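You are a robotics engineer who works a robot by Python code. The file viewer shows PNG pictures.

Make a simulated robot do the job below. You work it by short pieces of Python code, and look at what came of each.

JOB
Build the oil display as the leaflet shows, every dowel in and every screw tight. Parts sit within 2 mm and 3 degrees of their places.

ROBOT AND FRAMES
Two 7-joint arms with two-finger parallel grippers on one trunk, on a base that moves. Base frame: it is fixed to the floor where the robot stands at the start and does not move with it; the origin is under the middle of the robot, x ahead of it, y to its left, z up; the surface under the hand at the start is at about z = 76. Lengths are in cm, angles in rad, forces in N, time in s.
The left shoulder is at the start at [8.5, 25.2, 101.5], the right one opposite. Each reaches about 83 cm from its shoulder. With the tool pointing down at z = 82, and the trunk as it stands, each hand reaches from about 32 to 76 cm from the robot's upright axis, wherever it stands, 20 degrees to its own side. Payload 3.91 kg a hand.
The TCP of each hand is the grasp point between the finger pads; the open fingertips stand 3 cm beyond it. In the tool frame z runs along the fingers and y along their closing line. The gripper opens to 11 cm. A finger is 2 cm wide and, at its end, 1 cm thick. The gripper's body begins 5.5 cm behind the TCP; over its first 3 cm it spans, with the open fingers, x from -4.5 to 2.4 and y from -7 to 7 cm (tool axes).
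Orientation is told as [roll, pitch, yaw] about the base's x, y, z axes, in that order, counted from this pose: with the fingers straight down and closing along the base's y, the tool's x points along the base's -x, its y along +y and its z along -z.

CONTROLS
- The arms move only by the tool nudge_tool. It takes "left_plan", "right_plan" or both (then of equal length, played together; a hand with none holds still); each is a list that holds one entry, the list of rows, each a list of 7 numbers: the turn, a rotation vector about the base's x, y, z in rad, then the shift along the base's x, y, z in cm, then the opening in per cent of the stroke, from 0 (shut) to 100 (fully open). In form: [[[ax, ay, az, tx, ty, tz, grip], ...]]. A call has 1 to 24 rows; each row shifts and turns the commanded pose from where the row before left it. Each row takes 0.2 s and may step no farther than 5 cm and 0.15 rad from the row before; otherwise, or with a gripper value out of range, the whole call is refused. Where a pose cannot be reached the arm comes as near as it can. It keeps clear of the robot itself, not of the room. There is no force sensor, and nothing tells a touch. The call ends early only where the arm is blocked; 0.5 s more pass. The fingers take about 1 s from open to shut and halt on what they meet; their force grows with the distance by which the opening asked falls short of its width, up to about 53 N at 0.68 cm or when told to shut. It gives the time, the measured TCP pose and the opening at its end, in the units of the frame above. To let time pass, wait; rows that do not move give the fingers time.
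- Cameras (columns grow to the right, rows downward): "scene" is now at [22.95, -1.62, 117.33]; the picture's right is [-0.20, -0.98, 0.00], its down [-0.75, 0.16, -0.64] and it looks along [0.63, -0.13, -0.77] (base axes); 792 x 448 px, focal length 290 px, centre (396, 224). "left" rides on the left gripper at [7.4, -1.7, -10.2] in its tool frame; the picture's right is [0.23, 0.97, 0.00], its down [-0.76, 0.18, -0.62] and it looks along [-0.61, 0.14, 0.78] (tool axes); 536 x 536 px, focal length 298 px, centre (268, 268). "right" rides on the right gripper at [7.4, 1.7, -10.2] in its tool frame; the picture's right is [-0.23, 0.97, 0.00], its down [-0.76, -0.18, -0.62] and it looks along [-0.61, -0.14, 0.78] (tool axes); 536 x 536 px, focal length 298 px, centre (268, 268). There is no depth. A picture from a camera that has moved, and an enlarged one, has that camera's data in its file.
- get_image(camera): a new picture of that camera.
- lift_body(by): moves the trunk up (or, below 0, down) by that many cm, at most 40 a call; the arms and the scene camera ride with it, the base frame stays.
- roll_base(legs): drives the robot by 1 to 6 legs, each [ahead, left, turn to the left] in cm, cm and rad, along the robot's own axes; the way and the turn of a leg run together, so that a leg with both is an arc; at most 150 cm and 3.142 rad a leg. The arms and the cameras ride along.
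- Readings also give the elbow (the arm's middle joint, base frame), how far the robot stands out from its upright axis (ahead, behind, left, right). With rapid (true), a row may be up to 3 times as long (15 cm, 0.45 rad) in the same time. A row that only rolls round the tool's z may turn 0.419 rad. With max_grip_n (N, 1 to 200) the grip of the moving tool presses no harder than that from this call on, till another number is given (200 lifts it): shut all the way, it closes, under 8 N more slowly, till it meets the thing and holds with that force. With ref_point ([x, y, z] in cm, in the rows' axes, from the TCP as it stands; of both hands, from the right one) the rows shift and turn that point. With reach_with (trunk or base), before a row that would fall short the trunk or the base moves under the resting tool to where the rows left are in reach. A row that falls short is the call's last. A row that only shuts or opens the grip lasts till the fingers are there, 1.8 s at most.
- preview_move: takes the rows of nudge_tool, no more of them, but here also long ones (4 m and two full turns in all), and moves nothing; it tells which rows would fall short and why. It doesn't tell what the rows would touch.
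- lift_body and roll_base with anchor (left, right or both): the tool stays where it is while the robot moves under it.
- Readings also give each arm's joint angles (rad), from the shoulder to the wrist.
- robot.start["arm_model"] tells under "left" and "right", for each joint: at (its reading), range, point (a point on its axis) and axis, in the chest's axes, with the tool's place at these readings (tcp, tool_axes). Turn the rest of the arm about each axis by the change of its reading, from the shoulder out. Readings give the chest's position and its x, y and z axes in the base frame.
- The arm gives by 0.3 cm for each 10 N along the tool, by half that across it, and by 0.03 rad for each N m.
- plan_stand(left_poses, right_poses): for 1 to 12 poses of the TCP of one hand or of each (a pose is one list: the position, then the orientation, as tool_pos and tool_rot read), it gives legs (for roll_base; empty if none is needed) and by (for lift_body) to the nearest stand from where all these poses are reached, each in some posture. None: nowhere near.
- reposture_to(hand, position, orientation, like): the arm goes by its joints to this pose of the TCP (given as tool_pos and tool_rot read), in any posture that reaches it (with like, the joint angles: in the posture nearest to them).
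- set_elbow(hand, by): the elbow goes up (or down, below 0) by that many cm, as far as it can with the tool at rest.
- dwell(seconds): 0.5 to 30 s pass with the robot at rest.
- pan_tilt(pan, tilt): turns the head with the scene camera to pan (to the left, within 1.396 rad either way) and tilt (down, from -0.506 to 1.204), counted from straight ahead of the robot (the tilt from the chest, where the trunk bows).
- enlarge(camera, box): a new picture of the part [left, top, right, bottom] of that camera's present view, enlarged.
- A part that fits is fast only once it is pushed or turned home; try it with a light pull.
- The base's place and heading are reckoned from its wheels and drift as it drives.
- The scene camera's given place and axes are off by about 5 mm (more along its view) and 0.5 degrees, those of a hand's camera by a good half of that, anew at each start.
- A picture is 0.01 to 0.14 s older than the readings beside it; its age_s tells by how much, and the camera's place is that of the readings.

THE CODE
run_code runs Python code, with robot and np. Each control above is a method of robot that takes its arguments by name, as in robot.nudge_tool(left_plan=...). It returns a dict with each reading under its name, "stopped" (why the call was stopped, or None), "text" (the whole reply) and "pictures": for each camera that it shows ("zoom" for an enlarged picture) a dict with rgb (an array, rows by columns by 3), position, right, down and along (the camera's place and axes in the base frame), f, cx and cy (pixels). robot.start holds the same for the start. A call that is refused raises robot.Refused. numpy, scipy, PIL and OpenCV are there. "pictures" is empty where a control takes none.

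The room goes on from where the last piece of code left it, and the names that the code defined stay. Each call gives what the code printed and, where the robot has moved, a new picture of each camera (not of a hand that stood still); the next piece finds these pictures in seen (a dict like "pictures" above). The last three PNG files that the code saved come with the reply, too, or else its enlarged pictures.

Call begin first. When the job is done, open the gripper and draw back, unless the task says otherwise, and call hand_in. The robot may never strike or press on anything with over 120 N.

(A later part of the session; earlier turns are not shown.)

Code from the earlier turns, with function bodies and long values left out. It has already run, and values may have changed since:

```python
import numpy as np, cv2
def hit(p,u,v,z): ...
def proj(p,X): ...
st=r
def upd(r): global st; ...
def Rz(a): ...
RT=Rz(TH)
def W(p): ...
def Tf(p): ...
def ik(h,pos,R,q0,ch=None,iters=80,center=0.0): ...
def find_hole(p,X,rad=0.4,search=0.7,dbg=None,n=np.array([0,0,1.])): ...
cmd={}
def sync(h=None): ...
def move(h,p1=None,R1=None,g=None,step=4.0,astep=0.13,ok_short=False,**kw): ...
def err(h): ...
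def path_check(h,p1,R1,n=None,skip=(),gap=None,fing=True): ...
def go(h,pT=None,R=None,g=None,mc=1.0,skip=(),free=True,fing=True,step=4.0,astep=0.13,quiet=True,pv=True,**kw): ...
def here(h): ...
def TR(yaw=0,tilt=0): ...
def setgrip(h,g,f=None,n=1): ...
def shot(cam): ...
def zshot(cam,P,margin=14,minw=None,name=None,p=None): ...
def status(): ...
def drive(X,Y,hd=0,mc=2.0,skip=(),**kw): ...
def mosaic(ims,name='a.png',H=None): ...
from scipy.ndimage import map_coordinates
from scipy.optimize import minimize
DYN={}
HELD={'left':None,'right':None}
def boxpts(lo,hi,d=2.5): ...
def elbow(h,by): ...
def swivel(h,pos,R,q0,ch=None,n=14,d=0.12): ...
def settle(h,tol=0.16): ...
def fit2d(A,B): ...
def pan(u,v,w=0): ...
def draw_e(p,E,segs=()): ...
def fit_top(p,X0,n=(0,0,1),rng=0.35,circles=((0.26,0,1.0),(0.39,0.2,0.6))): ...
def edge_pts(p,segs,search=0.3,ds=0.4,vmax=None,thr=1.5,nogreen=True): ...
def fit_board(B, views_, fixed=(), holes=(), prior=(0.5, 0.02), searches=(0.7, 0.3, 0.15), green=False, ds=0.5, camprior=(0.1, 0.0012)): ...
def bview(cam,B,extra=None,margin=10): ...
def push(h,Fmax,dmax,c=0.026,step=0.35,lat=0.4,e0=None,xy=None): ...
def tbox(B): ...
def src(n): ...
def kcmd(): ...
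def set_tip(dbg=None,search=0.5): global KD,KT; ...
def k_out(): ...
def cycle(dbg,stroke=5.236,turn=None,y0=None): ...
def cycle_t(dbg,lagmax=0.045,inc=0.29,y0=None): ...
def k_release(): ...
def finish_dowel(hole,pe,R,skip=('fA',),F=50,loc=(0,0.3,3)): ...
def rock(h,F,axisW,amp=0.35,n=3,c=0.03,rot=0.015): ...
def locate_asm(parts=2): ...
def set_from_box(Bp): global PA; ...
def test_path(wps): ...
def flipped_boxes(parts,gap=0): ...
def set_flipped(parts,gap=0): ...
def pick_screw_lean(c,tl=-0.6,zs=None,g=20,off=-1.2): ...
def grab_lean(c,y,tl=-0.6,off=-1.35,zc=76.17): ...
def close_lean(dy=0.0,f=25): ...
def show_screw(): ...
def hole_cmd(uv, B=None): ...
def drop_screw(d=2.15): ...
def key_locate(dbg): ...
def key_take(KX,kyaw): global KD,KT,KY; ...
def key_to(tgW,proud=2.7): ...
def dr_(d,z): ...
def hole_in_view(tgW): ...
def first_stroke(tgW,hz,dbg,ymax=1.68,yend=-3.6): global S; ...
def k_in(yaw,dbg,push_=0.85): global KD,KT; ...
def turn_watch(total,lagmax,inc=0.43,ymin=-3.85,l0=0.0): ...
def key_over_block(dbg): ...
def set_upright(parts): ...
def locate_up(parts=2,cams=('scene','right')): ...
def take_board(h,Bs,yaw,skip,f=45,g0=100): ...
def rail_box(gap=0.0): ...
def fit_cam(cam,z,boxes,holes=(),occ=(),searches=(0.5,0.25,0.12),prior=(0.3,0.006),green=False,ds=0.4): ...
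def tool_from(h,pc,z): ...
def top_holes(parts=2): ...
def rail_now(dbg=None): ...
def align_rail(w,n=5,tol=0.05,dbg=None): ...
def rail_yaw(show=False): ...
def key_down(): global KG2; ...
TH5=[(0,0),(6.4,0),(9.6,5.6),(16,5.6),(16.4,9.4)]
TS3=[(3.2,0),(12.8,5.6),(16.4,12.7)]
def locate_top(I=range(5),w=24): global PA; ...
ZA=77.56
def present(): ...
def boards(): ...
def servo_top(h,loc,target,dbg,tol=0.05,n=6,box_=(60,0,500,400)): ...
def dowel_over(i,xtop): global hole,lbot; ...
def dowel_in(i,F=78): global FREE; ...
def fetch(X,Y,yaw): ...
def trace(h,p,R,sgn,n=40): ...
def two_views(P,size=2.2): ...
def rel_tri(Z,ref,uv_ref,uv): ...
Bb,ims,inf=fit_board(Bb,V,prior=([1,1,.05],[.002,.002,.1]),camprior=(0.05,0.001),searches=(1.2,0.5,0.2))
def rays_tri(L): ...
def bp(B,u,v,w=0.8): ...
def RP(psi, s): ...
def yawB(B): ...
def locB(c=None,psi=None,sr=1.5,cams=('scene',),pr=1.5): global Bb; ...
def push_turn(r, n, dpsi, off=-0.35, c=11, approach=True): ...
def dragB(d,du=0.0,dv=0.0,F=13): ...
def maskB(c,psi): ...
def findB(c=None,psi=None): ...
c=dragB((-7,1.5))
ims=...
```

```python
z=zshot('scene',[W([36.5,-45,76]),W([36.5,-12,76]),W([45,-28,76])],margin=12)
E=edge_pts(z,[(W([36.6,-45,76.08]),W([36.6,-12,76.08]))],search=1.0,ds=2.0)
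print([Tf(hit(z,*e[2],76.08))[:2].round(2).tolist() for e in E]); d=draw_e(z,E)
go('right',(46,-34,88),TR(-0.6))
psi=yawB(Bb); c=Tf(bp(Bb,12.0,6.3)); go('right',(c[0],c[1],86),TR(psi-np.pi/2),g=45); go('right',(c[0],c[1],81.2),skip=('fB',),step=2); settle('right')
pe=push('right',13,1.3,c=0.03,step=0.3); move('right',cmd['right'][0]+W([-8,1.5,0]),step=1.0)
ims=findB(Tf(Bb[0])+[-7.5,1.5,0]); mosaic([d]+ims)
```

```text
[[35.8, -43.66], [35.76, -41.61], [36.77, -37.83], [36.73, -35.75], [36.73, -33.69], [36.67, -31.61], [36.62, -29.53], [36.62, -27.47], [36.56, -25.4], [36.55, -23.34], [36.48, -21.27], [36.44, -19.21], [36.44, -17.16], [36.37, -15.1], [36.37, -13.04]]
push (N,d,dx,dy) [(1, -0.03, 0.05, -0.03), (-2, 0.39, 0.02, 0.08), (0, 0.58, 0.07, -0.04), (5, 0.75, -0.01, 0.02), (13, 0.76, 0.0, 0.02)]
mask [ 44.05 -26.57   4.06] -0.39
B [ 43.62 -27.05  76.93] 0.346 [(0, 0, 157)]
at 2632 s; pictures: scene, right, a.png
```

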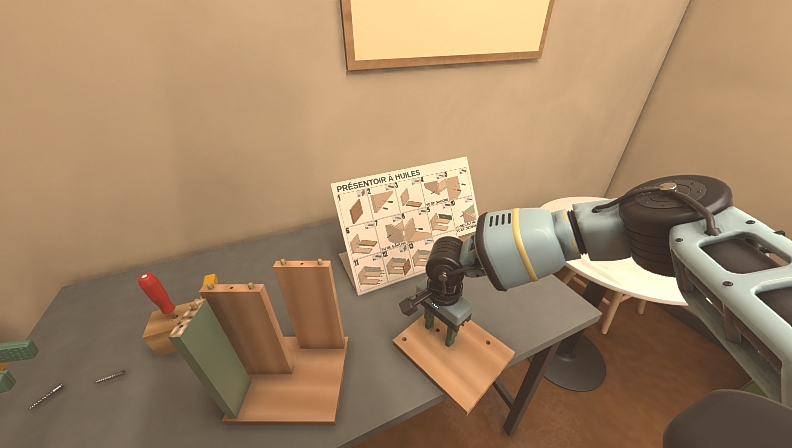

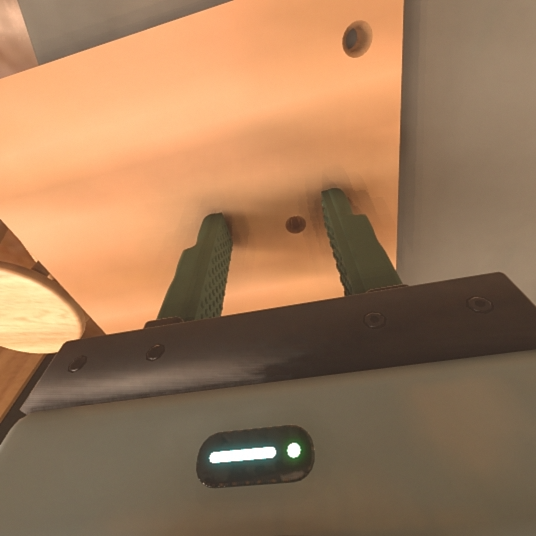

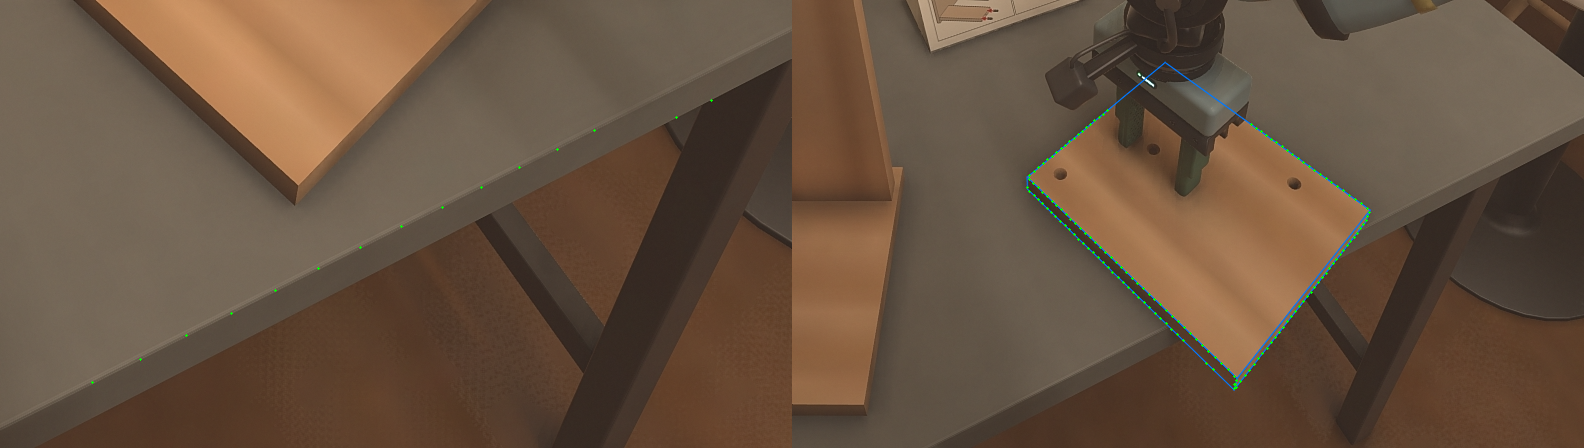

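```python
move('right',cmd['right'][0]+W([-3.45,0.3,0]),step=0.8); move('right',cmd['right'][0]+W([0.3,0,0.25])); move('right',cmd['right'][0]+[0,0,4],step=1); sync('right')
go('right',(46,-40,95),TR(-1.0),skip=('B',))
mosaic(findB(Tf(Bb[0])+[-3.4,0.3,0])); status()
psi=yawB(Bb); Rp=RP(psi,-1); pk=bp(Bb,0.0,6.3,0); print(Tf(pk),Tf(bp(Bb,3,5.3,0)))
def sim_path(h,wps,gap=None,skip=()):
    c0=cmd[h]; q0=list(st[h+'_joint angles'])
    try:
        for p_,R in wps:
            w=path_check(h,W(p_),R,gap=gap,skip=skip); print(np.round(p_,1),w); cmd[h]=(W(p_),R); st[h+'_joint angles']=list(w[3])
    finally: cmd[h]=c0; st[h+'_joint angles']=q0
pre=Tf(bp(Bb,-7.5,6.3,0))
sim_path('right',[((36,-36,98),TR(-1.3,0.6)),(pre+[4,0,14],Rp),(pre,Rp),(Tf(pk),Rp),(Tf(pk)+[0,0,10],Rp),((36,-24,106),RP(0.7,-1)),(Tf(pan(0,6.3,29)),RP(1.158,-1)),(Tf(pan(0,6.3,25)),RP(1.158,-1))],gap=4)
```

```text
mask [ 40.47 -26.46   3.44] -0.52
B [ 40.39 -26.69  76.91] 0.352 [(0, 0, 184)]
left [ 44.03  29.72 108.03] rpy [0.01 1.35 1.51] gap 2.46 q [1.103, 0.846, -0.258, 1.571, 2.269, -1.566, 2.056] elb [ 17.  51. 100.] [(10.6, 's3', 'finger'), (11.3, 'rack', 'elbow')]
right [ 45.95 -39.99  95.02] rpy [ 0.    0.01 -1.  ] gap 4.93 q [2.34, 1.082, -2.086, 1.635, -1.419, 1.351, -1.644] elb [ 18. -52. 120.] [(14.9, 'B', 'finger'), (21.0, 'gusset2', 'body')]
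[ 32.878 -29.451  76.912] [ 36.039 -29.354  76.914]
[ 36 -36  98] ((15.3, 'B', 'finger', np.float64(0.2)), np.float64(0.0), np.float64(0.55), array([ 2.34,  1.38, -2.02,  1.81, -0.93,  1.38, -1.53]))
[ 29.8 -32.   90.9] ((9.8, 'B', 'body', np.float64(0.72)), np.float64(0.0), np.float64(0.0), array([ 1.86,  1.6 , -2.57,  2.32,  1.56,  1.  , -2.23]))
[ 25.8 -32.   76.9] ((1.7, 'B', 'finger', np.float64(0.8)), np.float64(0.0), np.float64(0.03), array([ 1.37,  1.1 , -2.54,  1.89,  1.61,  1.57, -2.16]))
[ 32.9 -29.5  76.9] ((1.2, 'B', 'finger', np.float64(0.33)), np.float64(0.0), np.float64(0.1), array([ 1.46,  1.01, -2.46,  1.85,  1.74,  1.45, -2.15]))
[ 32.9 -29.5  86.9] ((-0.3, 'B', 'finger', np.float64(0.25)), np.float64(0.0), np.float64(0.04), array([ 1.73,  1.3 , -2.52,  2.2 ,  1.71,  1.22, -2.28]))
[ 36 -24 106] ((6.8, 'B', 'body', np.float64(0.14)), np.float64(0.0), np.float64(0.02), array([ 2.22,  1.69, -2.21,  2.5 ,  1.84,  0.27, -2.18]))
[ 48.1  -1.4 106.6] ((4.8, 's1', 'finger', np.float64(1.0)), np.float64(0.0), np.float64(0.56), array([ 2.09,  0.76, -1.98,  1.95,  1.6 ,  0.34, -1.66]))
[ 48.1  -1.4 102.6] ((4.5, 's1', 'finger', np.float64(0.5)), np.float64(0.0), np.float64(0.56), array([ 2.02,  0.73, -2.01,  1.91,  1.53,  0.41, -1.66]))
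at 2637 s; pictures: scene, right, a.png
```

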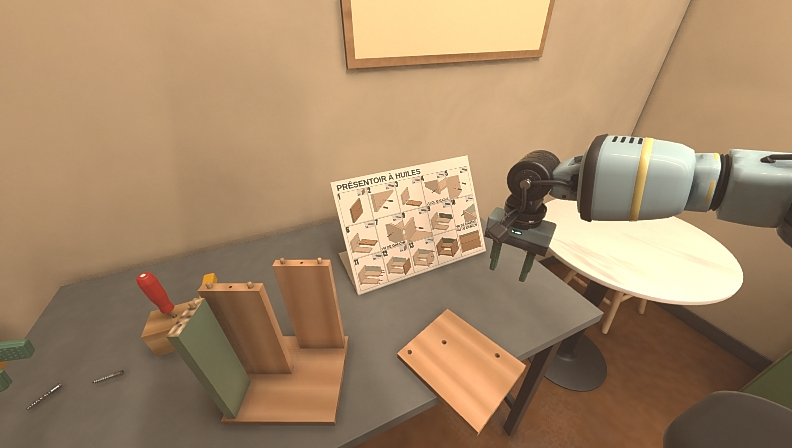

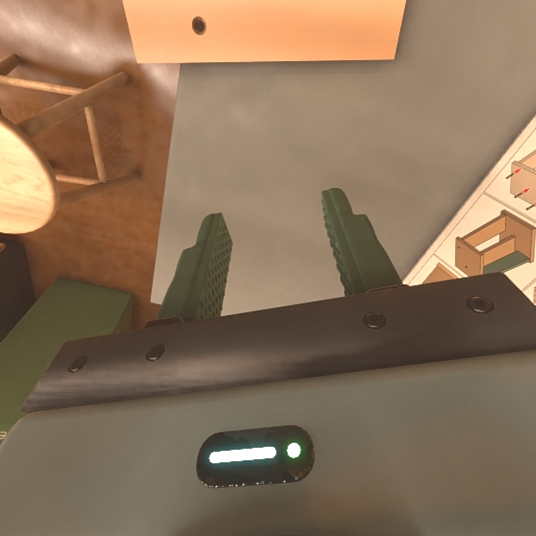

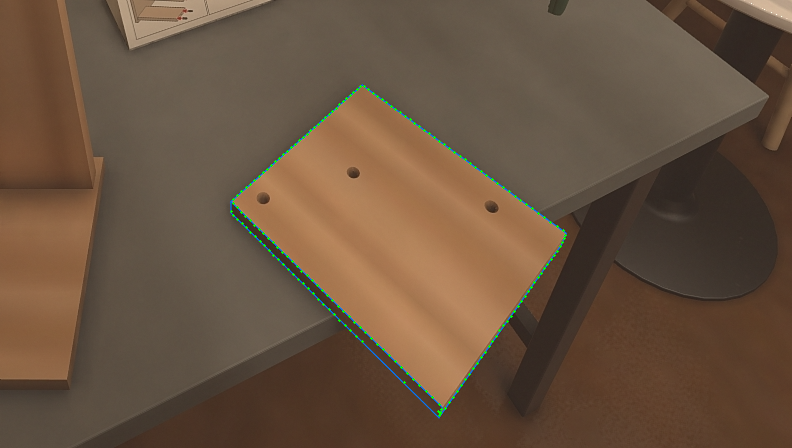

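```python
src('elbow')
q0=list(st['right_joint angles']); c0=cmd['right']
P1=((40,-36,98),TR(-1.3,0.7))
q,_,_,_=ik('right',W(P1[0]),P1[1],q0)
sw=swivel('right',W(P1[0]),P1[1],q)
for ze in (108,100):
    q=min(sw,key=lambda o:abs(o[3][3][2]-ze))[0]; print('elbow',ze,q.round(2))
    st['right_joint angles']=list(q); cmd['right']=(W(P1[0]),P1[1])
    sim_path('right',[((38,-34,94),RP(0.9,-1)),((30,-32,88),RP(0.5,-1)),(pre+[0,0,8],Rp),(pre,Rp),(Tf(pk),Rp),(Tf(pk)+[0,0,6],Rp),((42,-30,94),RP(0.6,-1)),((45,-27,107),RP(0.9,-1)),(Tf(pan(0,6.3,29)),RP(1.158,-1)),(Tf(pan(0,6.3,25)),RP(1.158,-1))],gap=4)
st['right_joint angles']=q0; cmd['right']=c0
```

```text
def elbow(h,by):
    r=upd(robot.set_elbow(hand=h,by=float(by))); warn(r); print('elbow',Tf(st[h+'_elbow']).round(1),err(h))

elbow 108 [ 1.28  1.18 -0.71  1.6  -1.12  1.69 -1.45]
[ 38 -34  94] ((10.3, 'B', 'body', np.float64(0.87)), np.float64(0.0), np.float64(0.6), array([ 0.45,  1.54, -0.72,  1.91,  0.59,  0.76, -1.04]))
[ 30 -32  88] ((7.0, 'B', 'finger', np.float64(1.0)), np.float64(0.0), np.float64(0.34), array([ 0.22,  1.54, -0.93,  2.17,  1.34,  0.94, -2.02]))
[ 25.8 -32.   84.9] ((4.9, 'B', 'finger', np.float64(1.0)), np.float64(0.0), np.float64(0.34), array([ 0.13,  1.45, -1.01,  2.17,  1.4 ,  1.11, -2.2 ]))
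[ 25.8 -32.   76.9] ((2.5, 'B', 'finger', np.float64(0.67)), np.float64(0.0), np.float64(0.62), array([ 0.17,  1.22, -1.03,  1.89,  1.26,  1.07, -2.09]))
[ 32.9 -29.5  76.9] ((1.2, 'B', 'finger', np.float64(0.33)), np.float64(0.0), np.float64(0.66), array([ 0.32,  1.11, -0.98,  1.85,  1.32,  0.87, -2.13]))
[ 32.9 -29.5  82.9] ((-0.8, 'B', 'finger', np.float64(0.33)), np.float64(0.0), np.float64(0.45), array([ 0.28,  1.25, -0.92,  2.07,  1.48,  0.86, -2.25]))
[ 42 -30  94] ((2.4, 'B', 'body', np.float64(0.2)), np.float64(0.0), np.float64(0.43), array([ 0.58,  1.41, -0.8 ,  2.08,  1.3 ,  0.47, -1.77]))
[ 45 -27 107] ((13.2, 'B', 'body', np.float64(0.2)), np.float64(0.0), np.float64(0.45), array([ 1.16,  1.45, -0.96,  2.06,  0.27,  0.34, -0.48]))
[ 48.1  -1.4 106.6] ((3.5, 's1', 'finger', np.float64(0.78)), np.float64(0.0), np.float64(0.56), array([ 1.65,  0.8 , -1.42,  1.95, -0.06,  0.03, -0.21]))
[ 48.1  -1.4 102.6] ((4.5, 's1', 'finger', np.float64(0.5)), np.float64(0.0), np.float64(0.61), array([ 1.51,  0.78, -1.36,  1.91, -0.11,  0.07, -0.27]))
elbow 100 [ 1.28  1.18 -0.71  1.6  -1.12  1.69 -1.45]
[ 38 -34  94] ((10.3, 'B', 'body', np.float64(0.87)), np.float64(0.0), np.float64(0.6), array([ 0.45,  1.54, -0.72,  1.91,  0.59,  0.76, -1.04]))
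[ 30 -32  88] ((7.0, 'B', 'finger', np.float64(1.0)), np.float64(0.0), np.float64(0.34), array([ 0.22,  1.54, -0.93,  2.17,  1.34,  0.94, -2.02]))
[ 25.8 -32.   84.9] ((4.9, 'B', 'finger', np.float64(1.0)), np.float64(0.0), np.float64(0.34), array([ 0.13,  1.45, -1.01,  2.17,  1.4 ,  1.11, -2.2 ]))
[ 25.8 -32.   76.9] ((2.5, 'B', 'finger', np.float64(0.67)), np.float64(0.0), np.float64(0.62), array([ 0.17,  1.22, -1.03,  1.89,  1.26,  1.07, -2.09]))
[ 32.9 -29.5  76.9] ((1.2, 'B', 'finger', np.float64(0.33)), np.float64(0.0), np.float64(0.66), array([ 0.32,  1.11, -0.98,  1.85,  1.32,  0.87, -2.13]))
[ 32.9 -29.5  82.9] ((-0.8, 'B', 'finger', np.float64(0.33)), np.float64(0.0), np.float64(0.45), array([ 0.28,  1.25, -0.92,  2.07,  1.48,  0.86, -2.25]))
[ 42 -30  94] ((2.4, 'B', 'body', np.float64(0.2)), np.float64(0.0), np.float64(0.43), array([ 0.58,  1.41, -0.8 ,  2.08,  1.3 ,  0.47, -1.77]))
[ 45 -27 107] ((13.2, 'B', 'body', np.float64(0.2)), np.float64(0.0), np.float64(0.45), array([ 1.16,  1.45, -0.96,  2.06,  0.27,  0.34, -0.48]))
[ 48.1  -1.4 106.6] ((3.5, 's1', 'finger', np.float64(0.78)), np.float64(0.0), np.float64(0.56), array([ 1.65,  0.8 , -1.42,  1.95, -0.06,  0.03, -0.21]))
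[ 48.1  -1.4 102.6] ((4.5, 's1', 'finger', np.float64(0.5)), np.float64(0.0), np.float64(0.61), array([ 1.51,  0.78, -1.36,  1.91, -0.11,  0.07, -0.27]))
at 2637 s; pictures: none, as the robot has not moved
```

```python
go('right',*P1,g=40); print(Tf(st['right_elbow'])); elbow('right',108-st['right_elbow'][2]); status()
go('right',(38,-34,94),RP(0.9,-1),quiet=False); status()
go('right',(30,-32,88),RP(0.5,-1),quiet=False); status()
go('right',pre+[0,0,6],Rp,quiet=False); go('right',pre,Rp,quiet=False); settle('right'); status()
```

```text
[ 13.673 -54.279 117.89 ]
elbow [ 13.3 -53.6 108.6] (array([ 0.06,  0.05, -0.01]), array([0.001, 0.002, 0.003]))
left [ 44.02  29.71 108.03] rpy [0.01 1.35 1.51] gap 2.46 q [1.091, 0.843, -0.26, 1.564, 2.264, -1.567, 2.046] elb [ 17.  51. 100.] [(10.6, 's3', 'finger'), (11.4, 'rack', 'elbow')]
right [ 40.03 -35.96  97.94] rpy [-0.   0.7 -1.3] gap 4.44 q [1.304, 1.18, -0.771, 1.585, -1.108, 1.679, -1.468] elb [ 13. -54. 109.] [(17.3, 'B', 'finger'), (23.2, 'table', 'body')]
((10.3, 'B', 'body', np.float64(0.87)), np.float64(0.0), np.float64(0.62), array([ 0.52,  1.53, -0.79,  1.89,  0.57,  0.76, -1.03]))
left [ 44.01  29.71 108.05] rpy [0.01 1.35 1.51] gap 2.46 q [1.091, 0.843, -0.26, 1.564, 2.264, -1.567, 2.046] elb [ 17.  51. 100.] [(10.6, 's3', 'finger'), (11.4, 'rack', 'elbow')]
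right [ 38.08 -34.15  94.03] rpy [-1.57 -0.    2.47] gap 4.44 q [0.489, 1.527, -0.757, 1.894, 0.569, 0.761, -1.026] elb [  3. -57. 113.] [(10.6, 'B', 'body'), (12.3, 'table', 'body')]
((6.8, 'B', 'finger', np.float64(1.0)), np.float64(0.0), np.float64(0.36), array([ 0.24,  1.52, -0.94,  2.16,  1.33,  0.93, -2.01]))
left [ 44.    29.71 108.06] rpy [0.01 1.35 1.51] gap 2.46 q [1.091, 0.843, -0.26, 1.564, 2.264, -1.567, 2.046] elb [ 17.  51. 100.] [(10.6, 's3', 'finger'), (11.4, 'rack', 'elbow')]
right [ 29.92 -32.01  87.97] rpy [-1.57 -0.    2.07] gap 4.44 q [0.239, 1.522, -0.949, 2.161, 1.339, 0.934, -2.012] elb [  2. -57. 112.] [(6.8, 'B', 'finger'), (12.3, 'table', 'body')]
((3.2, 'B', 'finger', np.float64(1.0)), np.float64(0.0), np.float64(0.42), array([ 0.15,  1.37, -1.02,  2.09,  1.36,  1.09, -2.18]))
((2.5, 'B', 'finger', np.float64(0.5)), np.float64(0.0), np.float64(0.64), array([ 0.17,  1.21, -1.04,  1.88,  1.25,  1.06, -2.09]))
left [ 44.01  29.71 108.1 ] rpy [0.   1.35 1.51] gap 2.46 q [1.096, 0.845, -0.26, 1.566, 2.265, -1.567, 2.051] elb [ 17.  51. 100.] [(10.6, 's3', 'finger'), (11.2, 'rack', 'elbow')]
right [ 25.83 -32.07  76.86] rpy [-1.58 -0.    1.92] gap 4.44 q [0.204, 1.216, -1.077, 1.876, 1.26, 1.084, -2.087] elb [ -1. -54. 102.] [(2.9, 'B', 'finger'), (15.3, 'table', 'body')]
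at 2648 s; pictures: scene, right
```

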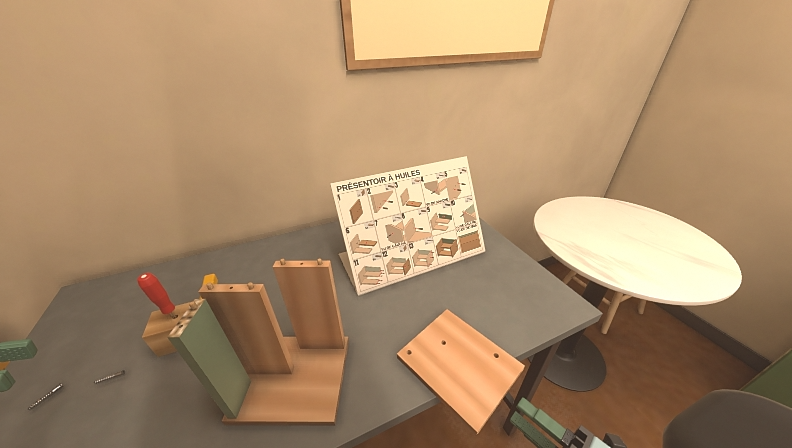

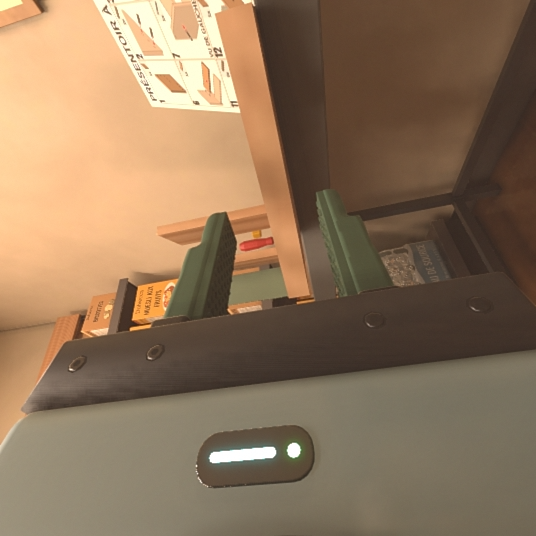

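```python
V=[bview('scene',Bb,margin=15),('right',shot('right'))]
Bn,ims,inf=fit_board(Bb,V,prior=([.3,.3,.3],[.003,.003,.02]),camprior=(0.1,0.001),searches=(0.5,0.25,0.15)); print(Tf(Bn[0]),yawB(Bn),inf)
Bb=Bn; DYN['B']=tbox(Bb); psi=yawB(Bb); Rp=RP(psi,-1); pk=bp(Bb,0.0,6.3,0); print(Tf(pk),Tf(bp(Bb,3,5.3,0)))
go('right',Tf(bp(Bb,-3,6.3,0)),Rp,g=34,mc=0.5,step=2); go('right',Tf(pk),Rp,mc=0.5,step=1); settle('right'); status(); mosaic(ims,H=450)
```

```text
[ 40.626 -26.595  76.922] 0.36097769596775303 {'n': [(0, 0, 179), (1, 0, 138)], 'sd': array([0.091, 0.077, 0.074, 0.001, 0.001, 0.001]), 'dx': array([ 0.239,  0.096,  0.008,  0.009, -0.023,  0.009]), 'camx': array([[-0.069, -0.094, -0.02 ,  0.001, -0.002,  0.002],
       [ 0.082,  0.028, -0.108,  0.001,  0.005,  0.002]])}
[ 33.144 -29.419  76.723] [ 36.303 -29.296  76.799]
left [ 44.01  29.71 108.06] rpy [0.01 1.35 1.51] gap 2.46 q [1.094, 0.845, -0.26, 1.566, 2.265, -1.567, 2.049] elb [ 17.  51. 100.] [(10.6, 's3', 'finger'), (11.2, 'rack', 'elbow')]
right [ 33.23 -29.4   76.88] rpy [-1.58  0.    1.93] gap 3.73 q [0.344, 1.105, -1.007, 1.831, 1.312, 0.873, -2.107] elb [  1. -52.  99.] [(0.9, 'B', 'finger'), (7.8, 'table', 'body')]
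at 2650 s; pictures: scene, right, a.png
```

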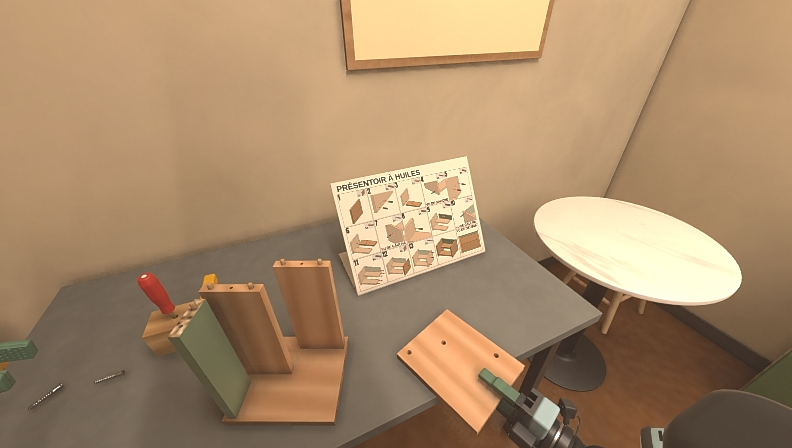

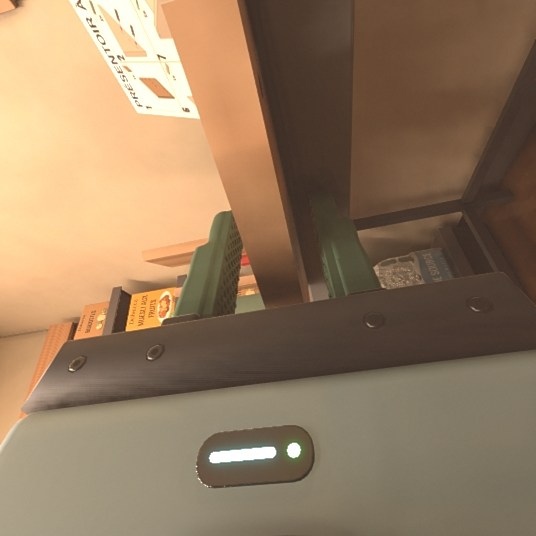

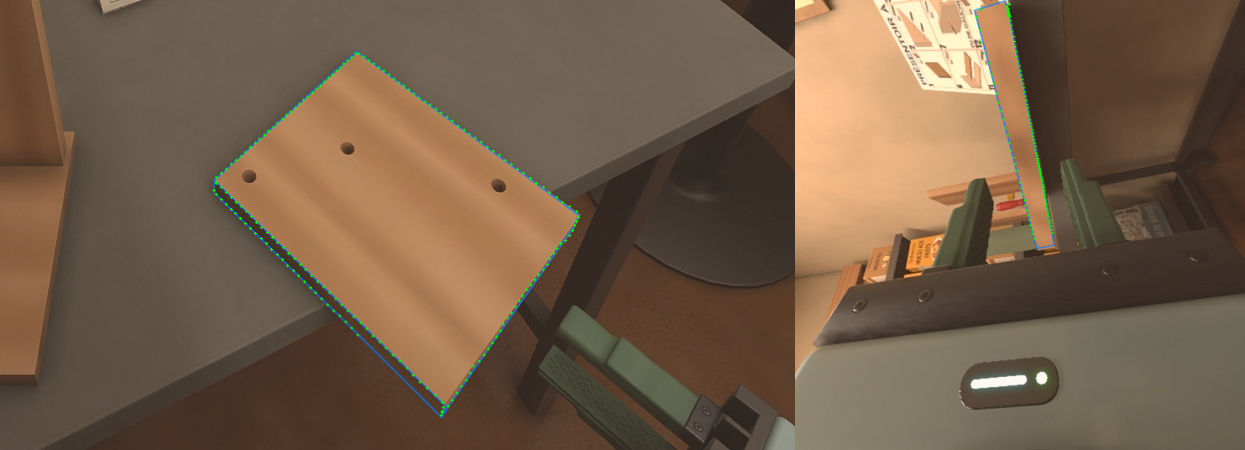

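```python
move('right',cmd['right'][0]-0.2*Rp[:,2]+[0,0,0.1]); print(setgrip('right',0,f=200),err('right'))
move('right',cmd['right'][0]+[0,0,3],step=0.6); print(st['right_finger_gap'],err('right'))
tp,tR=cmd['right']; Bh=(tp+tR@[0,0,8.2],np.c_[tR[:,2],-tR[:,0],-tR[:,1]],np.array([10,8.5,0.8]))
V=[bview('scene',Bh,margin=15),('right',shot('right'))]
Bh,ims,inf=fit_board(Bh,V,prior=([.3,.3,.3],[.03,.03,.03]),camprior=(0.1,0.001),searches=(0.7,0.3,0.15)); print(tR.T@(Bh[0]-tp),(tR.T@Bh[1]).round(3),inf); mosaic(ims,H=450)
```

```text
1.61 (array([-0.01,  0.09,  0.05]), array([-0.003,  0.009,  0.001]))
1.61 (array([-0.01,  0.11,  0.08]), array([-0.004,  0.004, -0.   ]))
[-0.021 -0.037  7.979] [[ 0.009 -1.    -0.002]
 [ 0.004  0.002 -1.   ]
 [ 1.     0.009  0.004]] {'n': [(0, 0, 178), (1, 0, 63)], 'sd': array([0.085, 0.075, 0.073, 0.001, 0.001, 0.001]), 'dx': array([-0.214, -0.058,  0.037, -0.004,  0.003, -0.009]), 'camx': array([[-0.005,  0.023,  0.095, -0.   , -0.   ,  0.   ],
       [-0.057,  0.059,  0.012, -0.   ,  0.   , -0.   ]])}
at 2653 s; pictures: scene, right, a.png
```

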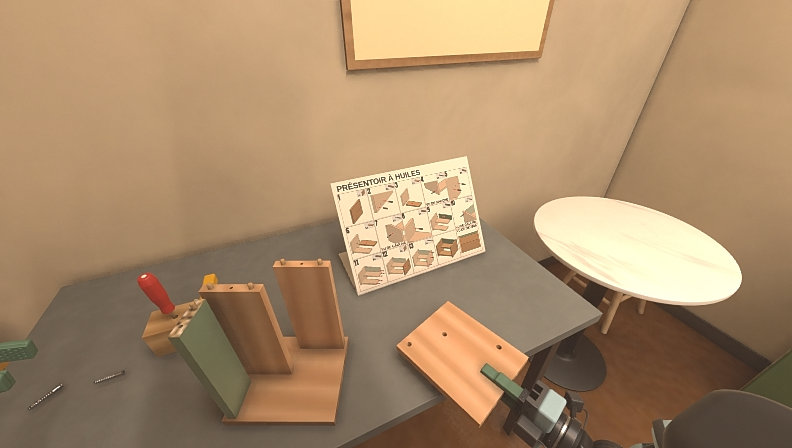

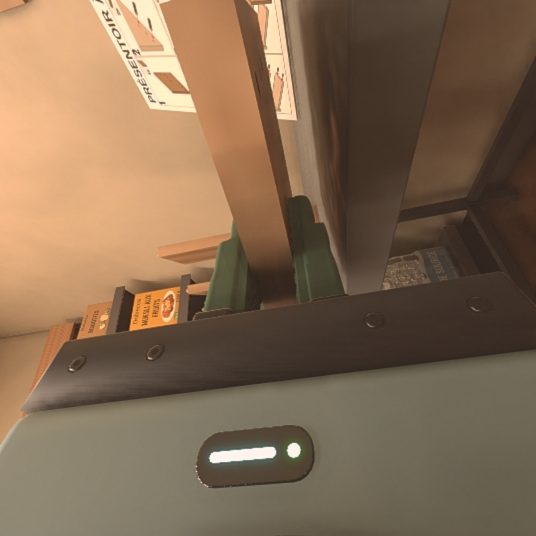

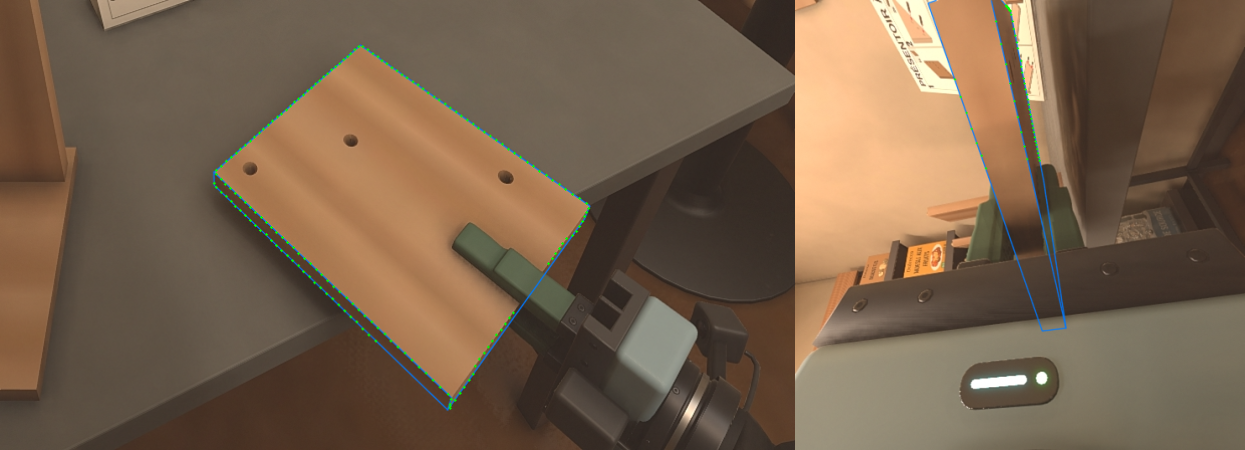

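```python
GB=(tR.T@(Bh[0]-tp),tR.T@Bh[1]); DYN.pop('B',None)
HELD['right']=GB[0]+boxpts([-10,-8.5,-.8],[10,8.5,.8])@GB[1].T
go('right',here('right')+[0,0,6],step=2,quiet=False)
go('right',(42,-31,95),RP(0.55,-1),step=3,astep=0.08,quiet=False)
go('right',(45,-33,107),RP(0.85,-1),step=3,astep=0.08,quiet=False); status()
upd(robot.pan_tilt(pan=-0.02,tilt=0.45)); sync()
go('left',(52,34,104),TR(1.45,1.5)); 
ims=locate_up(3,cams=('scene',)); print(PA[1]); mosaic(ims); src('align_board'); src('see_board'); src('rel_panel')
```

```text
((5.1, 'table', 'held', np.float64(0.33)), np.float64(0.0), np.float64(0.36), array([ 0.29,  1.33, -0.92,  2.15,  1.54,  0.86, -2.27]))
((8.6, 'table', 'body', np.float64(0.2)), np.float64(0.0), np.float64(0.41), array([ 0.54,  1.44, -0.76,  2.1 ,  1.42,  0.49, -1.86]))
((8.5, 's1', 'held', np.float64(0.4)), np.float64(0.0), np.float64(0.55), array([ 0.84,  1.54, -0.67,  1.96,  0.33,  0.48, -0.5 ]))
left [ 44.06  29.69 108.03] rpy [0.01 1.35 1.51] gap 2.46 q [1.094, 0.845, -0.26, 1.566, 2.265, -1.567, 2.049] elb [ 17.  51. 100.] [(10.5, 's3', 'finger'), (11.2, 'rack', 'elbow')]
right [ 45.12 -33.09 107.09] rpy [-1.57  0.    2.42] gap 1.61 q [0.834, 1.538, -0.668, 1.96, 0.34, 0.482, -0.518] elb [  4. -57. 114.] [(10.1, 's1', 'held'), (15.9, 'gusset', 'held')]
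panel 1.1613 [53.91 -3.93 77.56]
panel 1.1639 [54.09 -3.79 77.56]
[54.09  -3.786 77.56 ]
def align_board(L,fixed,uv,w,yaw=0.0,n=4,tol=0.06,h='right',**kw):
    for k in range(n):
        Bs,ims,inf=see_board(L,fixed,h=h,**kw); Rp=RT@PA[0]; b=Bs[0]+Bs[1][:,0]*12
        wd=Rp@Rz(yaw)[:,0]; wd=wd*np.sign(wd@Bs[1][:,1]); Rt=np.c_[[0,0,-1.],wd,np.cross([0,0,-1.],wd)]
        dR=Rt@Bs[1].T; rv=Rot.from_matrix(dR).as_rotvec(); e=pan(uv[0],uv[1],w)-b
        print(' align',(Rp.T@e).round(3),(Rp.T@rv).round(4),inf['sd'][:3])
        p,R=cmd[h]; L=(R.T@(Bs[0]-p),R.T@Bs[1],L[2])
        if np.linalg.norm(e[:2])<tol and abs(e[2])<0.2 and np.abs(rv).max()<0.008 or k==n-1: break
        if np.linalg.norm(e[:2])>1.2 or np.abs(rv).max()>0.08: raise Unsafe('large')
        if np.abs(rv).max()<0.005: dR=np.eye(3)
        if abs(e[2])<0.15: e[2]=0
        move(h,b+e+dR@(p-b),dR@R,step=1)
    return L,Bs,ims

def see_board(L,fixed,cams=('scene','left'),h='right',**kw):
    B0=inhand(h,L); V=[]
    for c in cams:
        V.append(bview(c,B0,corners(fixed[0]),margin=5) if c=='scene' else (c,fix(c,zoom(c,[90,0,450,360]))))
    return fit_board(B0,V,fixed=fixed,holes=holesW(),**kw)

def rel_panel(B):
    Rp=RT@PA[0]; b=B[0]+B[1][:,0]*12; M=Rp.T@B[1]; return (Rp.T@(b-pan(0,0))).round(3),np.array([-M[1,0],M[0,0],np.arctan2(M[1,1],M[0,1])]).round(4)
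at 2660 s; pictures: scene, right, left, a.png
```

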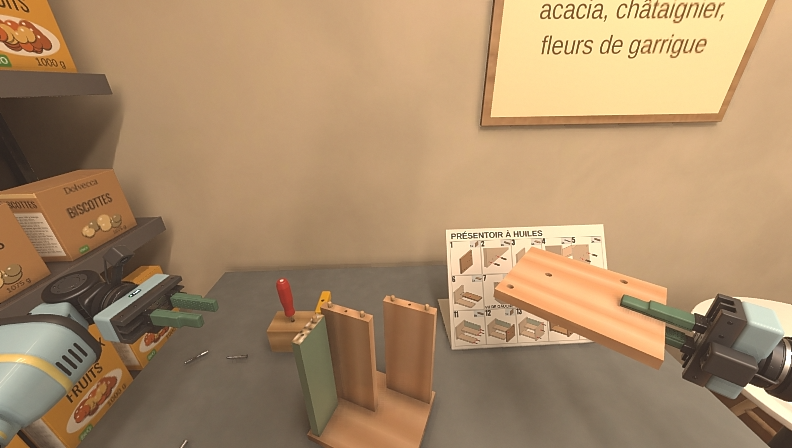

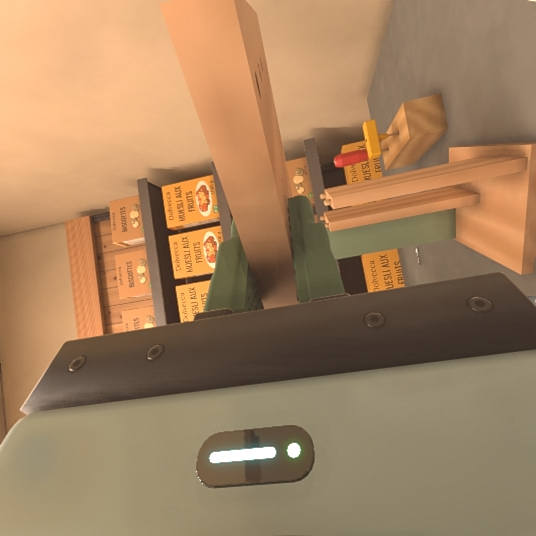

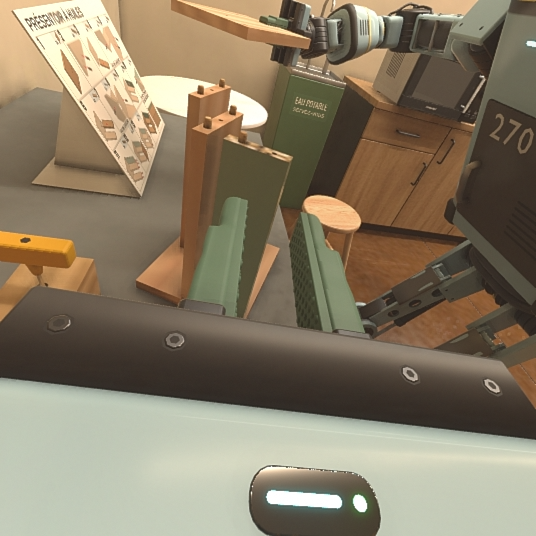

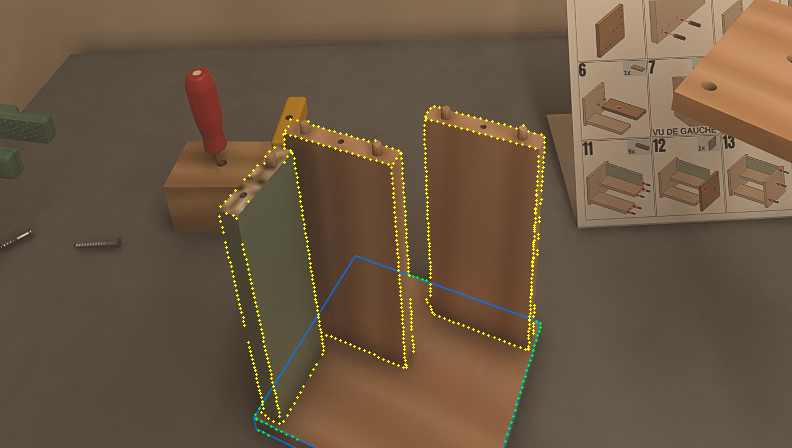

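```python
sim_path('left',[((55,32,99),TR(1.4,1.7)),((57,27,94),TR(1.35,1.9))])
go('left',(55,32,99),TR(1.4,1.7)); go('left',(57,27,94),TR(1.35,1.9)); status()
def top_meas():
    z=zshot('scene',[pan(*a,24) for a in TH5+TS3],margin=10); A=[];Q=[]; d=z['rgb'].copy()
    for a in TS3:
        f=find_hole(z,pan(*a,24),r=0.25,search=0.5) if 'r' in find_hole.__code__.co_varnames[:find_hole.__code__.co_argcount] else find_hole(z,pan(*a,24),search=0.5)
        if f is not None: A.append([*a,0]); Q.append(Tf(hit(z,*f[0],ZA+24))); cv2.drawMarker(d,tuple(int(k) for k in f[0]),(0,255,0),cv2.MARKER_CROSS,6)
    for a in TH5:
        X,_=fit_top(z,pan(*a,24.9),rng=0.3); A.append([*a,0]); Q.append(Tf(X)); cv2.drawMarker(d,tuple(int(k) for k in proj(z,X)),(0,255,0),cv2.MARKER_CROSS,6)
    th,R,t,e=fit2d(np.array(A,float),np.array(Q)); t[2]=ZA; print('top',len(A),round(th,4),t.round(2),round(e,3),'res',np.round([(R.T@(q-t))[:2]-a[:2] for a,q in zip(A,Q)],2).tolist()); return d,(R,t)
d,PT=top_meas(); mosaic([d],H=700); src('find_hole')
```

```text
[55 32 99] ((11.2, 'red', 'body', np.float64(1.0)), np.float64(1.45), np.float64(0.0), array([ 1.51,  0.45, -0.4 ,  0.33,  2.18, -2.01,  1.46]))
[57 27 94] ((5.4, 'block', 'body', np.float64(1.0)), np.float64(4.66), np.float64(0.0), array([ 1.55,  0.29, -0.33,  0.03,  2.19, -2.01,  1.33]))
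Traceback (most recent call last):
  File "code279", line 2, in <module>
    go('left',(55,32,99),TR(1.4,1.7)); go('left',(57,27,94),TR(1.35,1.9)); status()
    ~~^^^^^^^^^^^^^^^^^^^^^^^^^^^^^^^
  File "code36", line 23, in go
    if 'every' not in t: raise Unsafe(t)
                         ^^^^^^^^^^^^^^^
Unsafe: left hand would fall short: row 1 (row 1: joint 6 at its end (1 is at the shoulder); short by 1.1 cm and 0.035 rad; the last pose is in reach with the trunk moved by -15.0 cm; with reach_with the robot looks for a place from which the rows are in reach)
at 2660 s; pictures: scene
```

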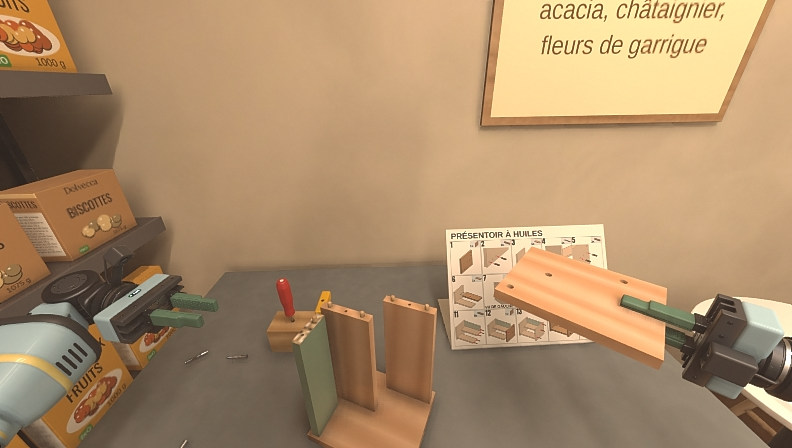

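```python
def top_meas():
    z=zshot('scene',[pan(*a,24) for a in TH5+TS3],margin=10); A=[];Q=[]; d=z['rgb'].copy()
    for a in TH5:
        X,_=fit_top(z,pan(*a,24.9),rng=0.3); A.append([*a,0]); Q.append(Tf(X)); cv2.drawMarker(d,tuple(int(k) for k in proj(z,X)),(0,255,0),cv2.MARKER_CROSS,6)
    for a in TS3:
        f=find_hole(z,pan(*a,24),search=0.5)
        if f is not None: A.append([*a,0]); Q.append(Tf(hit(z,*f[0],ZA+24))); cv2.drawMarker(d,tuple(int(k) for k in f[0]),(0,255,0),cv2.MARKER_CROSS,6)
    th,R,t,e=fit2d(np.array(A,float),np.array(Q)); t[2]=ZA; print('top',len(A),round(th,4),t.round(2),round(e,3),'res',np.round([(R.T@(q-t))[:2]-a[:2] for a,q in zip(A,Q)],2).tolist()); return d,(R,t)
d,PT=top_meas(); mosaic([d],H=700); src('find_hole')
for p,y,t in [((48,26,94),1.7,1.85),((46,27,94),1.8,1.9),((44,27,93),1.9,1.9),((50,24,95),1.6,1.8)]:
    sim_path('left',[((47,32,101),TR(1.7,1.55)),(p,TR(y,t))])
```

```text
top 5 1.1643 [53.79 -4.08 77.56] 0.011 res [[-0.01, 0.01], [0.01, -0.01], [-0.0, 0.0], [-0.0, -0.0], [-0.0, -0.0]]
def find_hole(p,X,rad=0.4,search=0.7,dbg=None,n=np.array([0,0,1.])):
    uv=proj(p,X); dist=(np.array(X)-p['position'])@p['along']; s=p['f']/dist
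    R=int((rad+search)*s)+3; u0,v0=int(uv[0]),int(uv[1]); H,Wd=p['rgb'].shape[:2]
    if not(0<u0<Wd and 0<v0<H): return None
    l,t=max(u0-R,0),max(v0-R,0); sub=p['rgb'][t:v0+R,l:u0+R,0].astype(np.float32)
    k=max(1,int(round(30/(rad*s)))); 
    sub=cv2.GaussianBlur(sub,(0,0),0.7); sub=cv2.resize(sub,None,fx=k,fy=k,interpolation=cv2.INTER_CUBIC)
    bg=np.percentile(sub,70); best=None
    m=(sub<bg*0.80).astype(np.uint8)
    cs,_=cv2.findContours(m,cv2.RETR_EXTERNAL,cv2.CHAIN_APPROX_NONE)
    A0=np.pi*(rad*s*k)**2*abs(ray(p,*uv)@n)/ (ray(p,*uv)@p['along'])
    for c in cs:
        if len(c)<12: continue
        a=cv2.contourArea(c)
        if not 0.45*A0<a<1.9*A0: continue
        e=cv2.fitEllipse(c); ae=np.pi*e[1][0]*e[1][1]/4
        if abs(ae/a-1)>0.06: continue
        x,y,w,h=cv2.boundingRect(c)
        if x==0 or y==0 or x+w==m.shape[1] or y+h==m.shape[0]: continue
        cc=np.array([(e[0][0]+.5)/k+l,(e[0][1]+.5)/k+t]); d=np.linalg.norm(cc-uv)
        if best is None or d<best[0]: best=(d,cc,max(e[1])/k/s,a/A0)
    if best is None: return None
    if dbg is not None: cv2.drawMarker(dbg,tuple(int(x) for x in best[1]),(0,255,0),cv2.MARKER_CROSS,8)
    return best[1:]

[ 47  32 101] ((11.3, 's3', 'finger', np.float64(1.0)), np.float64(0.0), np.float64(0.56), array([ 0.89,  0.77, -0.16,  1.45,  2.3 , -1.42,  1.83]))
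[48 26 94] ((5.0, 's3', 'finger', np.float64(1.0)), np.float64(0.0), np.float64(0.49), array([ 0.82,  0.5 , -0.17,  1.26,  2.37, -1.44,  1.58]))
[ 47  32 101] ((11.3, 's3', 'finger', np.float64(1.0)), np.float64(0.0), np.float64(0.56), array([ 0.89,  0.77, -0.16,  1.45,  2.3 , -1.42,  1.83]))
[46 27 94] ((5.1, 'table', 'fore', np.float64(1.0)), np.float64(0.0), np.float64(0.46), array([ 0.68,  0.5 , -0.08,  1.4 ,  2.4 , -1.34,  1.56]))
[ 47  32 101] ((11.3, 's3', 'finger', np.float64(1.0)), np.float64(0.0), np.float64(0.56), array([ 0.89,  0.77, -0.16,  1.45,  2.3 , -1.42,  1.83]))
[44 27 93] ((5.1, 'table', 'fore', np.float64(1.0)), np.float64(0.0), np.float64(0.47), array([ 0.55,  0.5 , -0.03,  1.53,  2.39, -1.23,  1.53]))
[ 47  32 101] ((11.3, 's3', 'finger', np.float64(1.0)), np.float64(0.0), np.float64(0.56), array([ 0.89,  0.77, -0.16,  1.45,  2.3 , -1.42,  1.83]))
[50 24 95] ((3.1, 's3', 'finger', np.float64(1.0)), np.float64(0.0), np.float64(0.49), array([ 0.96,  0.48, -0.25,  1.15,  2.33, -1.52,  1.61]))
at 2660 s; pictures: a.png
```

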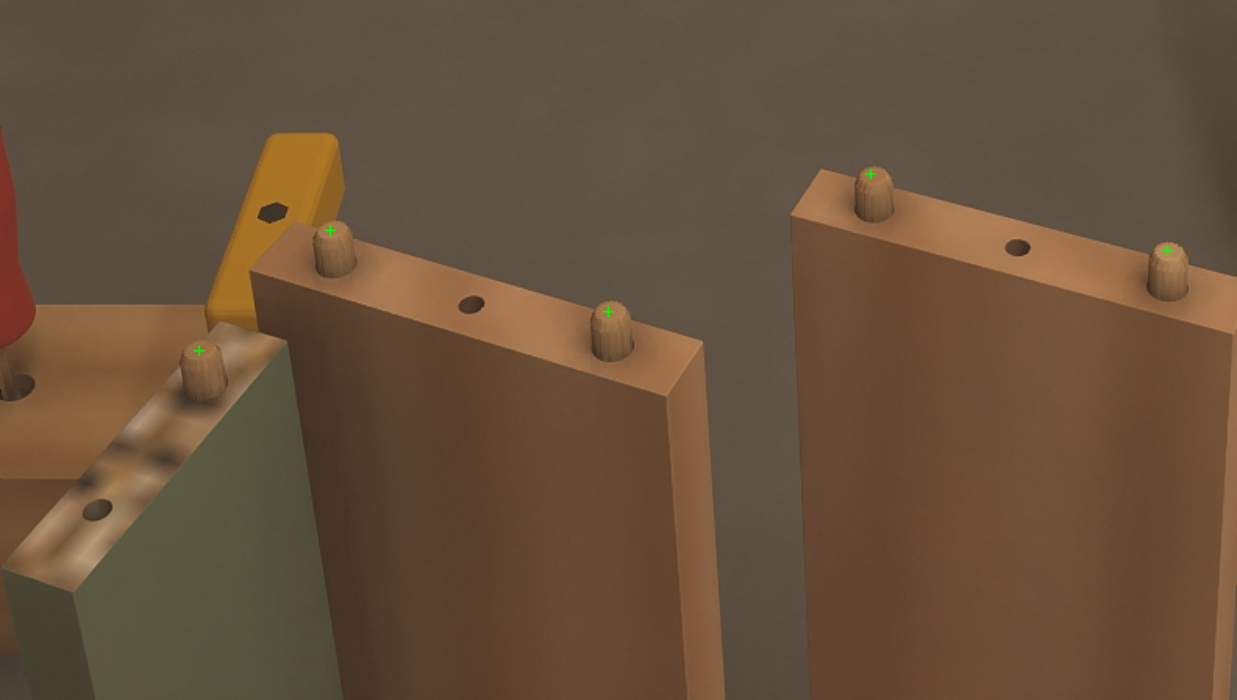

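```python
go('left',(47,32,101),TR(1.7,1.55)); go('left',(46.5,27,94),TR(1.78,1.9)); status()
PA=PT; set_upright(3)
def top_meas():
    z=zshot('scene',[pan(*a,24) for a in TH5+TS3],margin=10); A=[];Q=[]; d=z['rgb'].copy()
    for a in TH5:
        X,_=fit_top(z,pan(*a,24.9),rng=0.24); A.append([*a,0]); Q.append(Tf(X)); cv2.drawMarker(d,tuple(int(k) for k in proj(z,X)),(0,255,0),cv2.MARKER_CROSS,6)
    for a in TS3:
        f=find_hole(z,pan(*a,24),rad=0.25,search=0.4)
        if f is not None: A.append([*a,0]); Q.append(Tf(hit(z,*f[0],ZA+24))); cv2.drawMarker(d,tuple(int(k) for k in f[0]),(0,255,0),cv2.MARKER_CROSS,6)
    th,R,t,e=fit2d(np.array(A,float),np.array(Q)); t[2]=ZA; print('top',len(A),round(th,4),t.round(2),round(e,3),'res',np.round([(R.T@(q-t))[:2]-a[:2] for a,q in zip(A,Q)],2).tolist()); return d,(R,t)
d,PT=top_meas(); mosaic([d],H=600)
```

```text
left [46.53 27.07 93.89] rpy [ 3.14  1.24 -1.36] gap 2.46 q [0.709, 0.494, -0.086, 1.354, 2.398, -1.379, 1.562] elb [12. 42. 89.] [(4.9, 'table', 'fore'), (6.3, 's3', 'finger')]
right [ 45.1  -33.06 107.09] rpy [-1.57  0.    2.42] gap 1.61 q [0.833, 1.538, -0.668, 1.962, 0.344, 0.48, -0.522] elb [  4. -57. 114.] [(10.2, 's1', 'held'), (15.9, 'gusset', 'held')]
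top 8 1.1579 [53.68 -4.15 77.56] 0.052 res [[0.03, 0.01], [-0.04, 0.04], [-0.03, -0.02], [-0.03, -0.01], [-0.02, -0.02], [0.05, -0.01], [0.05, -0.01], [-0.01, 0.02]]
at 2662 s; pictures: scene, left, a.png
```

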